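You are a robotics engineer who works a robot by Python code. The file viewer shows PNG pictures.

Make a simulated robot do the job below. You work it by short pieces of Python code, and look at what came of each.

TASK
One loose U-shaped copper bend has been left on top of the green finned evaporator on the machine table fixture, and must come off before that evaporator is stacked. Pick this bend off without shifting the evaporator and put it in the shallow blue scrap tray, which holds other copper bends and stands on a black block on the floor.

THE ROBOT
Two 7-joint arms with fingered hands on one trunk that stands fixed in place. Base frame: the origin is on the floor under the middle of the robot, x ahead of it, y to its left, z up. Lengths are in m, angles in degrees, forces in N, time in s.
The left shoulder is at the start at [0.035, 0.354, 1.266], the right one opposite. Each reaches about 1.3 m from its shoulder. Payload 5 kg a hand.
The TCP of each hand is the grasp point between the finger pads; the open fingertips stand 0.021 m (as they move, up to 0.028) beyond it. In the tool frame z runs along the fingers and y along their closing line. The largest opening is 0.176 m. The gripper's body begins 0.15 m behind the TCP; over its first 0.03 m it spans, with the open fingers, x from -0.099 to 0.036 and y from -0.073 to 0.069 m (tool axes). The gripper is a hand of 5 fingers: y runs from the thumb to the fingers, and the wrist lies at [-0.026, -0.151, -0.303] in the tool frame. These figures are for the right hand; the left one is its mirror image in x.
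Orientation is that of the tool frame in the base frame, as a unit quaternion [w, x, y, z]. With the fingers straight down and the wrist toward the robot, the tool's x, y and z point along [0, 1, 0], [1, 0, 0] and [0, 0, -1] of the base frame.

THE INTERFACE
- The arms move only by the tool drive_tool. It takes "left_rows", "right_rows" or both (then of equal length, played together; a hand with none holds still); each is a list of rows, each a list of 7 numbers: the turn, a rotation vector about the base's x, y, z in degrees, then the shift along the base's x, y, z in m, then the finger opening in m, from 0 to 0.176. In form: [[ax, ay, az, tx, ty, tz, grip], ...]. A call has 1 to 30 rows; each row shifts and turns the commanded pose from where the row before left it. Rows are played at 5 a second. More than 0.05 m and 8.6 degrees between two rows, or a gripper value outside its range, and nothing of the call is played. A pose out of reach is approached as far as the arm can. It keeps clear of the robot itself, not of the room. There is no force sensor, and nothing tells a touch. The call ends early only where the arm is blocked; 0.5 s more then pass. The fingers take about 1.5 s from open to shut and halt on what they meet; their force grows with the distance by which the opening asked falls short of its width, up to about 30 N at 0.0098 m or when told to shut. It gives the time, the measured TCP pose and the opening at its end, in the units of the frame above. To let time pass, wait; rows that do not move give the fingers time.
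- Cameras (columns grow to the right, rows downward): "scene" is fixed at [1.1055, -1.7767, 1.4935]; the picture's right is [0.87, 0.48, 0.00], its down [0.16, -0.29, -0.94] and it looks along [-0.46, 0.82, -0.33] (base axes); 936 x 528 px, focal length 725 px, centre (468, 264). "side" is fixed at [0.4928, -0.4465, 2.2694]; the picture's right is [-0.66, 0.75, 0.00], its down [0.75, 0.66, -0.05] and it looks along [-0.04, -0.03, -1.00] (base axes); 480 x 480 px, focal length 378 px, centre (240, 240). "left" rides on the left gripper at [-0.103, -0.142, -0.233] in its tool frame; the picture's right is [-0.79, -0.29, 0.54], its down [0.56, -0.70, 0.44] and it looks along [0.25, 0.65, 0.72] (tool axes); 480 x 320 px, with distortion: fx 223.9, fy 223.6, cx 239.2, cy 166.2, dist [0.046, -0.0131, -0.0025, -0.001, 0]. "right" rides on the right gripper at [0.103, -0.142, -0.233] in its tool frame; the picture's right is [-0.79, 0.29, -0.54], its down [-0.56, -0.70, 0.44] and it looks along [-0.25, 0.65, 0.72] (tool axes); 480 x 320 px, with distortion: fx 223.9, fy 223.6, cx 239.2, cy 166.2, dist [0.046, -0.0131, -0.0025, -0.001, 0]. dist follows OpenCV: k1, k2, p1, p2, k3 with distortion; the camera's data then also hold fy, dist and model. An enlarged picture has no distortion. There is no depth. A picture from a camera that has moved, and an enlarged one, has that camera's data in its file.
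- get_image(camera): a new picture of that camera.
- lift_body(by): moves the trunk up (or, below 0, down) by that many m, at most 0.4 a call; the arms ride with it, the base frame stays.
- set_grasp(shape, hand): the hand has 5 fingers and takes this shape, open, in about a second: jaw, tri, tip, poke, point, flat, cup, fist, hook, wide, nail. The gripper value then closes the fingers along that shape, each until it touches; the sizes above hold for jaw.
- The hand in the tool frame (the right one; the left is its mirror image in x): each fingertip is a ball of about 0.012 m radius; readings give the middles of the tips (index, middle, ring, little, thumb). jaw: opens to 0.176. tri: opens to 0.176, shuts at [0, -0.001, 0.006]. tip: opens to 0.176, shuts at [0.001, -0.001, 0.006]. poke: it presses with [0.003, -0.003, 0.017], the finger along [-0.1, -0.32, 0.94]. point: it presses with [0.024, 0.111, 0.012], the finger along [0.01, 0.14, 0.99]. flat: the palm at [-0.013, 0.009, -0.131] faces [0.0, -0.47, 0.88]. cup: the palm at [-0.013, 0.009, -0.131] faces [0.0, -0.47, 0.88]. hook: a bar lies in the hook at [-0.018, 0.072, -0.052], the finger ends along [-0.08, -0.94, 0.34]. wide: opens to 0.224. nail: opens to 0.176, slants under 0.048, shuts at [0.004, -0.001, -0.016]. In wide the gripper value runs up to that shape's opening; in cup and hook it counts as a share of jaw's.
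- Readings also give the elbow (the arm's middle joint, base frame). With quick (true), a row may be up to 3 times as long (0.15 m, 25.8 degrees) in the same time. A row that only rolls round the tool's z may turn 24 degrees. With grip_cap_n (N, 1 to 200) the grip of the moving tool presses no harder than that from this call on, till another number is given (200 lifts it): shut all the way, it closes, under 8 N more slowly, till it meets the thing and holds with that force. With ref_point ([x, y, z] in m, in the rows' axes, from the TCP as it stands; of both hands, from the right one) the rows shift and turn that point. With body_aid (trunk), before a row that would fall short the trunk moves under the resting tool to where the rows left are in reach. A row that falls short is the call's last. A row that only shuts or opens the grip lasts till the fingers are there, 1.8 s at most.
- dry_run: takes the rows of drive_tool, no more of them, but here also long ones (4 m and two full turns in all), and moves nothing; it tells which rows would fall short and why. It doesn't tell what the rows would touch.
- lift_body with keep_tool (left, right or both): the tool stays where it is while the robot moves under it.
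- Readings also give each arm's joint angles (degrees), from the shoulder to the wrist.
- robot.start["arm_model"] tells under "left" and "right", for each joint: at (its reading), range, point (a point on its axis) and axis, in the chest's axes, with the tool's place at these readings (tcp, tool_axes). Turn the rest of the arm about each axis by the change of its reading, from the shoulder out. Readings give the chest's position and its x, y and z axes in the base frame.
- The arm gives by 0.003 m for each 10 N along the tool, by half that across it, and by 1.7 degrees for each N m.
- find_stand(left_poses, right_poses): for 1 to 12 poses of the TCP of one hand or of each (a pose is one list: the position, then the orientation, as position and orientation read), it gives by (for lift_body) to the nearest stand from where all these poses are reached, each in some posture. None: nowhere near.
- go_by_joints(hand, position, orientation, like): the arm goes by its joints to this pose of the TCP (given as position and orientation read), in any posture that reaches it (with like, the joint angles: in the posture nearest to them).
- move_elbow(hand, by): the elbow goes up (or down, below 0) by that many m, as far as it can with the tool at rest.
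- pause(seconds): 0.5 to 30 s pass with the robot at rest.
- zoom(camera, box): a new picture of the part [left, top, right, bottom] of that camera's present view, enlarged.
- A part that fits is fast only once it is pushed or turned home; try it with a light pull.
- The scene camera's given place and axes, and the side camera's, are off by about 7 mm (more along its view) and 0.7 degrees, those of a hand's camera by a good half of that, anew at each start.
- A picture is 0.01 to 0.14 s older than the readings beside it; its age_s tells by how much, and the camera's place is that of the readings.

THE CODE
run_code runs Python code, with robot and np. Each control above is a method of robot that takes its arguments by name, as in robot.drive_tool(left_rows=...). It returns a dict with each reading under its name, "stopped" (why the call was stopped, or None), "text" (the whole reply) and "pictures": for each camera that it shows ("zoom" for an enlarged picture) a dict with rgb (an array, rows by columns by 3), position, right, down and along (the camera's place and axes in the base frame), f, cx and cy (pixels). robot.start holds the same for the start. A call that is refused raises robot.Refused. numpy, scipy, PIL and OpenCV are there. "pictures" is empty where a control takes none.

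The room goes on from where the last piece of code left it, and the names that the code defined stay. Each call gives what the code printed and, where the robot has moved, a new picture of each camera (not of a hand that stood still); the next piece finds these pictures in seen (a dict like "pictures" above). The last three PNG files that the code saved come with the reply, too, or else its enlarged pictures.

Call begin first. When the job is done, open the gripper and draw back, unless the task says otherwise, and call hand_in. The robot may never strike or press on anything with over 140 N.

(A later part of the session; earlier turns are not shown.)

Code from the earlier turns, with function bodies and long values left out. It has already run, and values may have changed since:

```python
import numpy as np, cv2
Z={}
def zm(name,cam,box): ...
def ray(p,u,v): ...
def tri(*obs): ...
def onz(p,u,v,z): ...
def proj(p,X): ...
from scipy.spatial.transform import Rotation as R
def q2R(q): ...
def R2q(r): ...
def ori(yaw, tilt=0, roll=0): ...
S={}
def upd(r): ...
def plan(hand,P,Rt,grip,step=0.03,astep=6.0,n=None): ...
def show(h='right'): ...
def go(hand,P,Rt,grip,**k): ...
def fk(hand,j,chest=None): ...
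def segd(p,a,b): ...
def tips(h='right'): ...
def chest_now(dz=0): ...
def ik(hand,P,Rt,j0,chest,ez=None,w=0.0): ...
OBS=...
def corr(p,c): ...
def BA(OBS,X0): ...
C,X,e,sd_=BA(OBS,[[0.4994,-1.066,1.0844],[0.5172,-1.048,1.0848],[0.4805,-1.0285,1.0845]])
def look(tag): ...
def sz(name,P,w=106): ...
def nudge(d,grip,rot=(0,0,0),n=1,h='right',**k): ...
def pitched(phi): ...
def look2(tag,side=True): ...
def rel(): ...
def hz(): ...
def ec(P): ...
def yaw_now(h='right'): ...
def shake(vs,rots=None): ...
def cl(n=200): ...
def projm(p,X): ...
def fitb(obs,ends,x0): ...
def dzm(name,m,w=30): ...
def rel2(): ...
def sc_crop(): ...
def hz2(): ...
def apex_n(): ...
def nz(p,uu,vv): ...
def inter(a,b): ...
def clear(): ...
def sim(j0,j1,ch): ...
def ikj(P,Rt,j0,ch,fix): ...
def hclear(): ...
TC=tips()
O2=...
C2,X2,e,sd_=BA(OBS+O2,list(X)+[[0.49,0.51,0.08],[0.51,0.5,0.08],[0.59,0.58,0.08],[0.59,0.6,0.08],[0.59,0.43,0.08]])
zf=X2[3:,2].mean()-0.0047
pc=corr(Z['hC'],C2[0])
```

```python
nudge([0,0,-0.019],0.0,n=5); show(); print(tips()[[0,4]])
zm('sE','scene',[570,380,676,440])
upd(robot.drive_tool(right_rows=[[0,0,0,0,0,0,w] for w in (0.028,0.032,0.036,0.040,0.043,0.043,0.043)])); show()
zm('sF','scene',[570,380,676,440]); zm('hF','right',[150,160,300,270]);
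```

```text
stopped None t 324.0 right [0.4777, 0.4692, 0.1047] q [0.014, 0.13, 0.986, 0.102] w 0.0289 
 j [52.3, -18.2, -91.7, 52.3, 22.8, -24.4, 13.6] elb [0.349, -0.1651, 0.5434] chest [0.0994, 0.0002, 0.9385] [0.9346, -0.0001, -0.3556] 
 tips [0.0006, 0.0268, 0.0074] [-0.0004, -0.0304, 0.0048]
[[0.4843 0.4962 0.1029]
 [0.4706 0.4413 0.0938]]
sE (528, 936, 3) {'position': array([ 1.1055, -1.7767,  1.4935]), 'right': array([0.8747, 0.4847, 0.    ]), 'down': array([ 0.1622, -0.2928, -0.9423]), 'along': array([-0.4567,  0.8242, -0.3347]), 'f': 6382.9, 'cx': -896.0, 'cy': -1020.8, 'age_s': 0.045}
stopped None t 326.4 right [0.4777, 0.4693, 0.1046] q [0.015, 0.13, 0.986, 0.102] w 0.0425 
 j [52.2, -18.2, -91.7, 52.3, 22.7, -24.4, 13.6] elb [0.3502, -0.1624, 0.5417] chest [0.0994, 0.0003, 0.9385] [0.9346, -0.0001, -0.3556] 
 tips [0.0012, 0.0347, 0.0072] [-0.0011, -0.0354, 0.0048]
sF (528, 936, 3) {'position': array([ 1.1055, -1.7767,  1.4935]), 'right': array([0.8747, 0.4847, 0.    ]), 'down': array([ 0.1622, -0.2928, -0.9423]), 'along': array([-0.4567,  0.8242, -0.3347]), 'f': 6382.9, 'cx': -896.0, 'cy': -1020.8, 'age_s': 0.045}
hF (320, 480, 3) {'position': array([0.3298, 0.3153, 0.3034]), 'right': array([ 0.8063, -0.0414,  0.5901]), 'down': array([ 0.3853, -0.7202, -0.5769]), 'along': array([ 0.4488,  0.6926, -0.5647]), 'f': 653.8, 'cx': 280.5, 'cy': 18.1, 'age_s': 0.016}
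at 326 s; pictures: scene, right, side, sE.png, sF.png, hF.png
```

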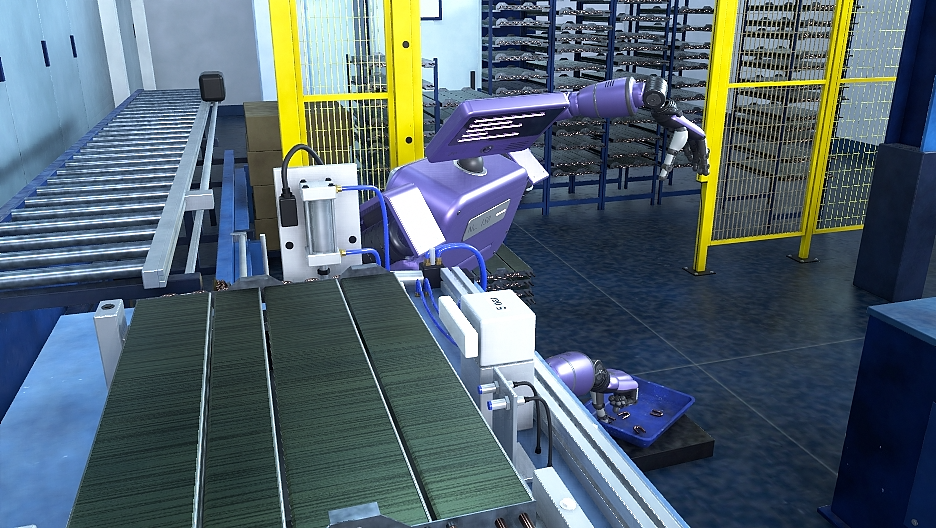

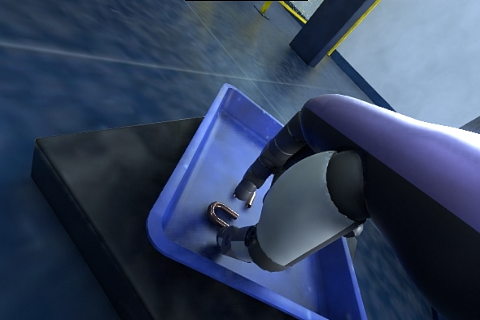

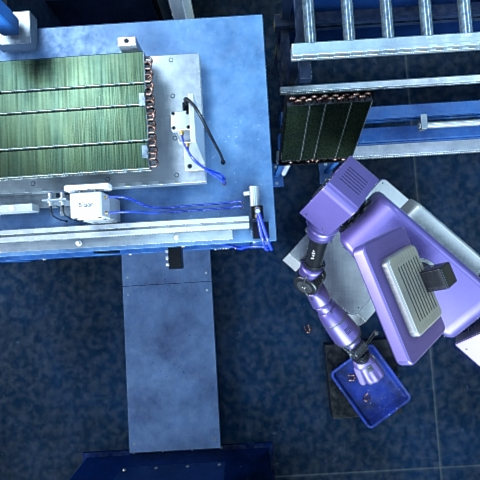

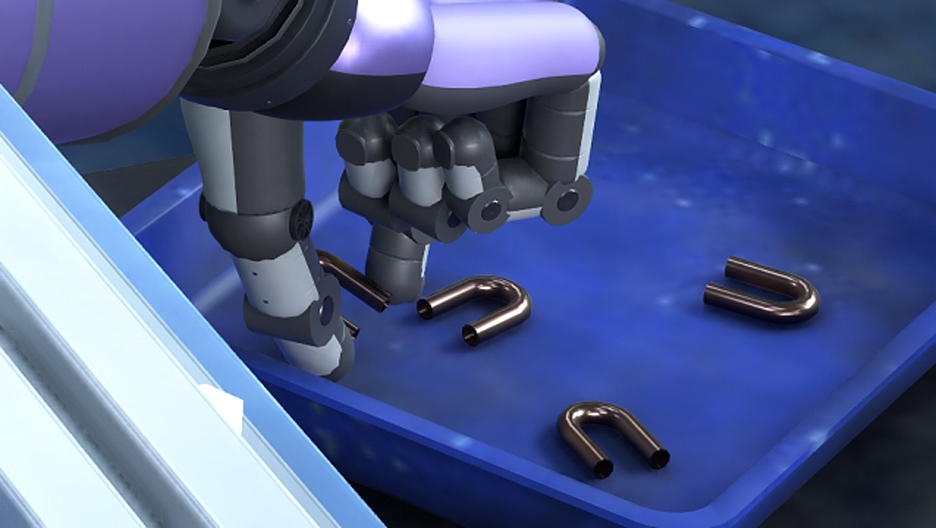

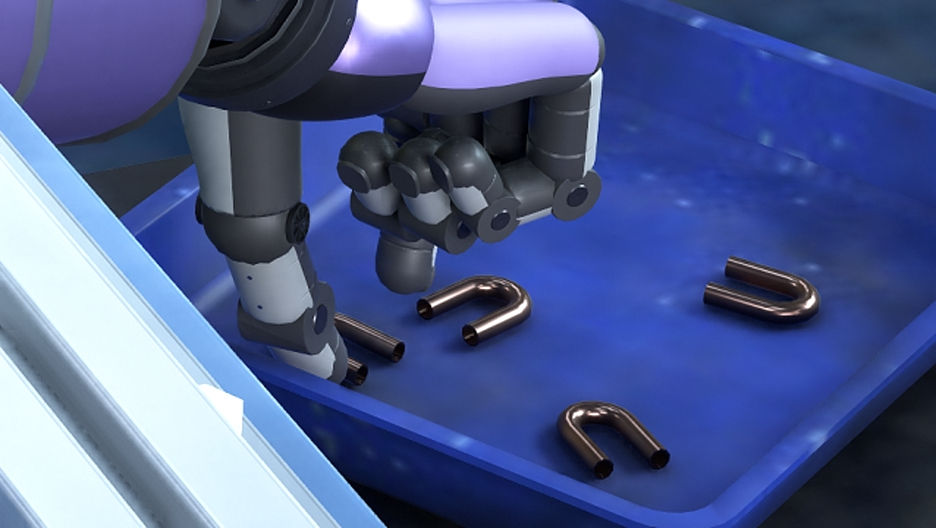

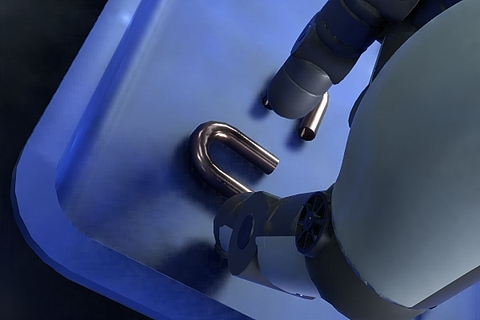

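```python
nudge([0,0,0.07],0.043,n=6); show(); print(hclear())
for by in (0.12,0.12,0.15):
    upd(robot.lift_body(by=by)); show(); hc=hclear(); print(hc)
    if min(hc)<0.16 and S['right_elbow'][2]>0.55:
        upd(robot.move_elbow(hand='right',by=-0.05)); print('tucked',S['right_elbow'],hclear())
upd(robot.drive_tool(right_rows=[[0,0,0,0,0,0,0.17]]*2,grip_cap_n=200)); show()
```

```text
stopped None t 328.2 right [0.4773, 0.468, 0.1749] q [0.015, 0.131, 0.986, 0.102] w 0.0425 
 j [54.7, -15.3, -90.2, 64.2, 21.3, -33.3, 17.0] elb [0.3739, -0.1892, 0.5498] chest [0.0994, 0.0003, 0.9389] [0.9348, -0.0001, -0.3552] 
 tips [0.0012, 0.0347, 0.0072] [-0.0011, -0.0354, 0.0048]
[np.float64(0.178), np.float64(0.204)]
stopped None t 330.2 right [0.4775, 0.4682, 0.2929] q [0.014, 0.131, 0.986, 0.102] w 0.0425 
 j [50.4, -16.0, -92.4, 60.4, 26.5, -30.0, 16.6] elb [0.3616, -0.1819, 0.6877] chest [0.0684, -0.0006, 1.0587] [0.9752, -0.0001, -0.2212] 
 tips [0.0012, 0.0347, 0.0072] [-0.0011, -0.0354, 0.0048]
[np.float64(0.188), np.float64(0.209)]
stopped None t 332.2 right [0.4791, 0.4678, 0.4142] q [0.014, 0.131, 0.986, 0.102] w 0.0425 
 j [48.4, -17.0, -95.8, 57.1, 30.9, -26.8, 17.7] elb [0.3561, -0.1728, 0.8311] chest [0.0444, 0.0008, 1.1797] [0.9926, -0.0001, -0.1213] 
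 tips [0.0012, 0.0347, 0.0072] [-0.0011, -0.0354, 0.0048]
[np.float64(0.198), np.float64(0.218)]
stopped None t 334.7 right [0.4996, 0.4692, 0.5826] q [0.036, 0.128, 0.986, 0.105] w 0.0425 
 j [51.5, -18.0, -103.0, 56.3, 32.2, -24.0, 26.0] elb [0.3738, -0.1643, 1.023] chest [0.0292, 0.0011, 1.3299] [0.9988, 0.0, -0.0483] 
 tips [0.0012, 0.0347, 0.0072] [-0.0011, -0.0354, 0.0048]
[np.float64(0.196), np.float64(0.225)]
stopped None t 336.8 right [0.4991, 0.4673, 0.5859] q [0.036, 0.128, 0.985, 0.106] w 0.1665 
 j [51.4, -17.7, -102.8, 56.9, 31.8, -24.2, 26.2] elb [0.3751, -0.1668, 1.0198] chest [0.0265, 0.0013, 1.3294] [0.9989, 0.0, -0.0476] 
 tips [0.0001, 0.0957, 0.0059] [0.0, -0.099, 0.0048]
at 337 s; pictures: scene, right, left, side
```

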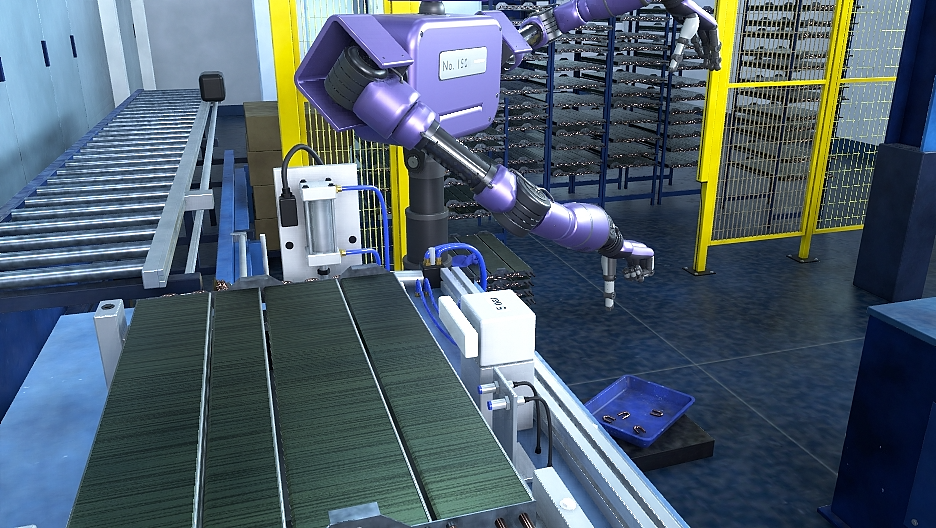

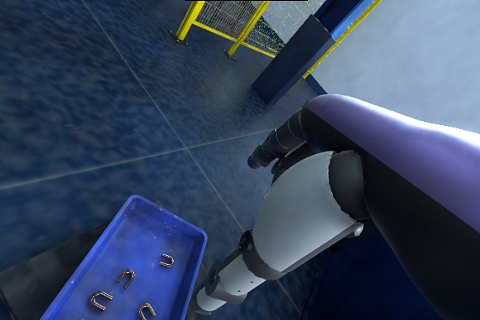

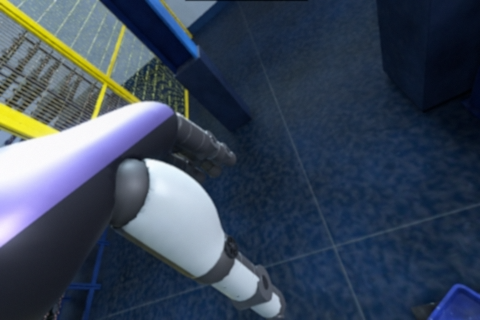

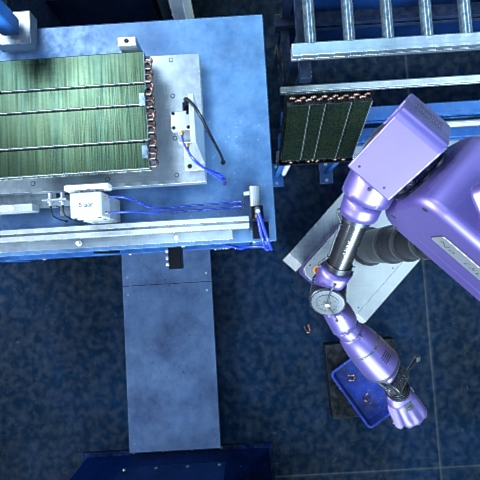

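```python
def shift(a,b):
    g=lambda x: cv2.Laplacian(cv2.GaussianBlur(cv2.cvtColor(np.ascontiguousarray(x),cv2.COLOR_RGB2GRAY).astype(np.float32),(0,0),1.2),cv2.CV_32F)
    return cv2.phaseCorrelate(g(a),g(b))
n_=robot.get_image(camera='scene')['pictures']['scene']['rgb']; o_=robot.start['pictures']['scene']['rgb']
print('evaporator, scene px',shift(o_[330:528,70:540],n_[330:528,70:540]))
n_=robot.get_image(camera='side')['pictures']['side']['rgb']; o_=robot.start['pictures']['side']['rgb']
print('evaporator, side px',shift(o_[50:180,0:160],n_[50:180,0:160]))
old=Z['c']['rgb']; zm('fin2','scene',[560,350,740,490]); print('tray, zoom px',shift(old[80:380,200:720],Z['fin2']['rgb'][80:380,200:720]))
zm('fin1','side',[0,20,180,200]); zm('fin3','scene',[285,275,391,335]);
```

```text
evaporator, scene px ((-0.007978579705451239, 0.008252616393846779), 0.9960843005180359)
evaporator, side px ((0.026344295133455375, 0.4937075528987549), 0.9863616672710136)
fin2 (528, 936, 3) {'position': array([ 1.1055, -1.7767,  1.4935]), 'right': array([0.8747, 0.4847, 0.    ]), 'down': array([ 0.1622, -0.2928, -0.9423]), 'along': array([-0.4567,  0.8242, -0.3347]), 'f': 2735.5, 'cx': -218.4, 'cy': -324.3, 'age_s': 0.047}
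tray, zoom px ((-0.016607598191114903, -0.006962829863709885), 0.8696379678985219)
fin1 (480, 480, 3) {'position': array([ 0.4928, -0.4465,  2.2694]), 'right': array([-0.6644,  0.7474,  0.    ]), 'down': array([ 0.7464,  0.6635, -0.0518]), 'along': array([-0.0387, -0.0344, -0.9987]), 'f': 1008.1, 'cx': 640.0, 'cy': 586.7, 'age_s': 0.026}
fin3 (528, 936, 3) {'position': array([ 1.1055, -1.7767,  1.4935]), 'right': array([0.8747, 0.4847, 0.    ]), 'down': array([ 0.1622, -0.2928, -0.9423]), 'along': array([-0.4567,  0.8242, -0.3347]), 'f': 6382.9, 'cx': 1612.0, 'cy': -96.8, 'age_s': 0.047}
at 337 s; pictures: fin2.png, fin1.png, fin3.png
```

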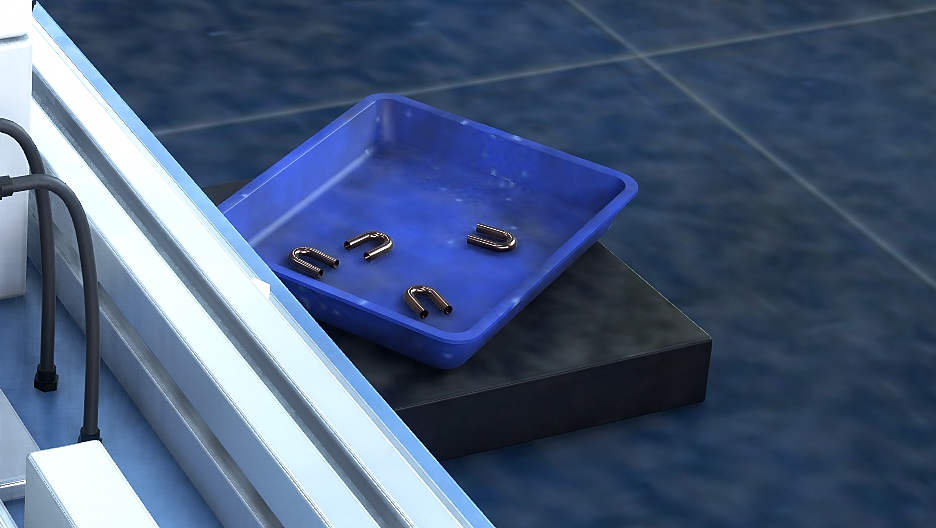

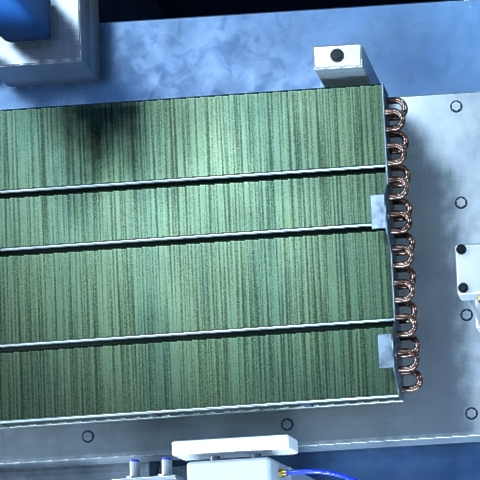

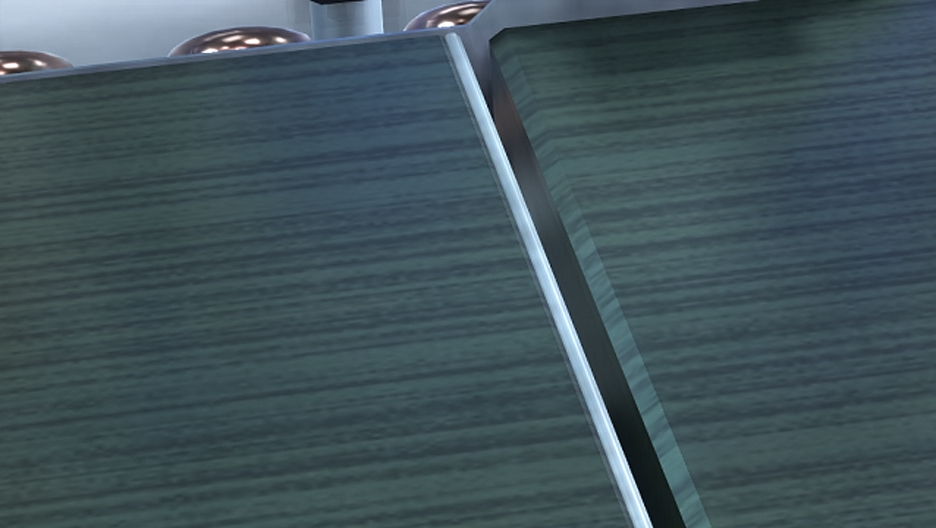

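Request:
hand_in()

```text
Handed in.
```

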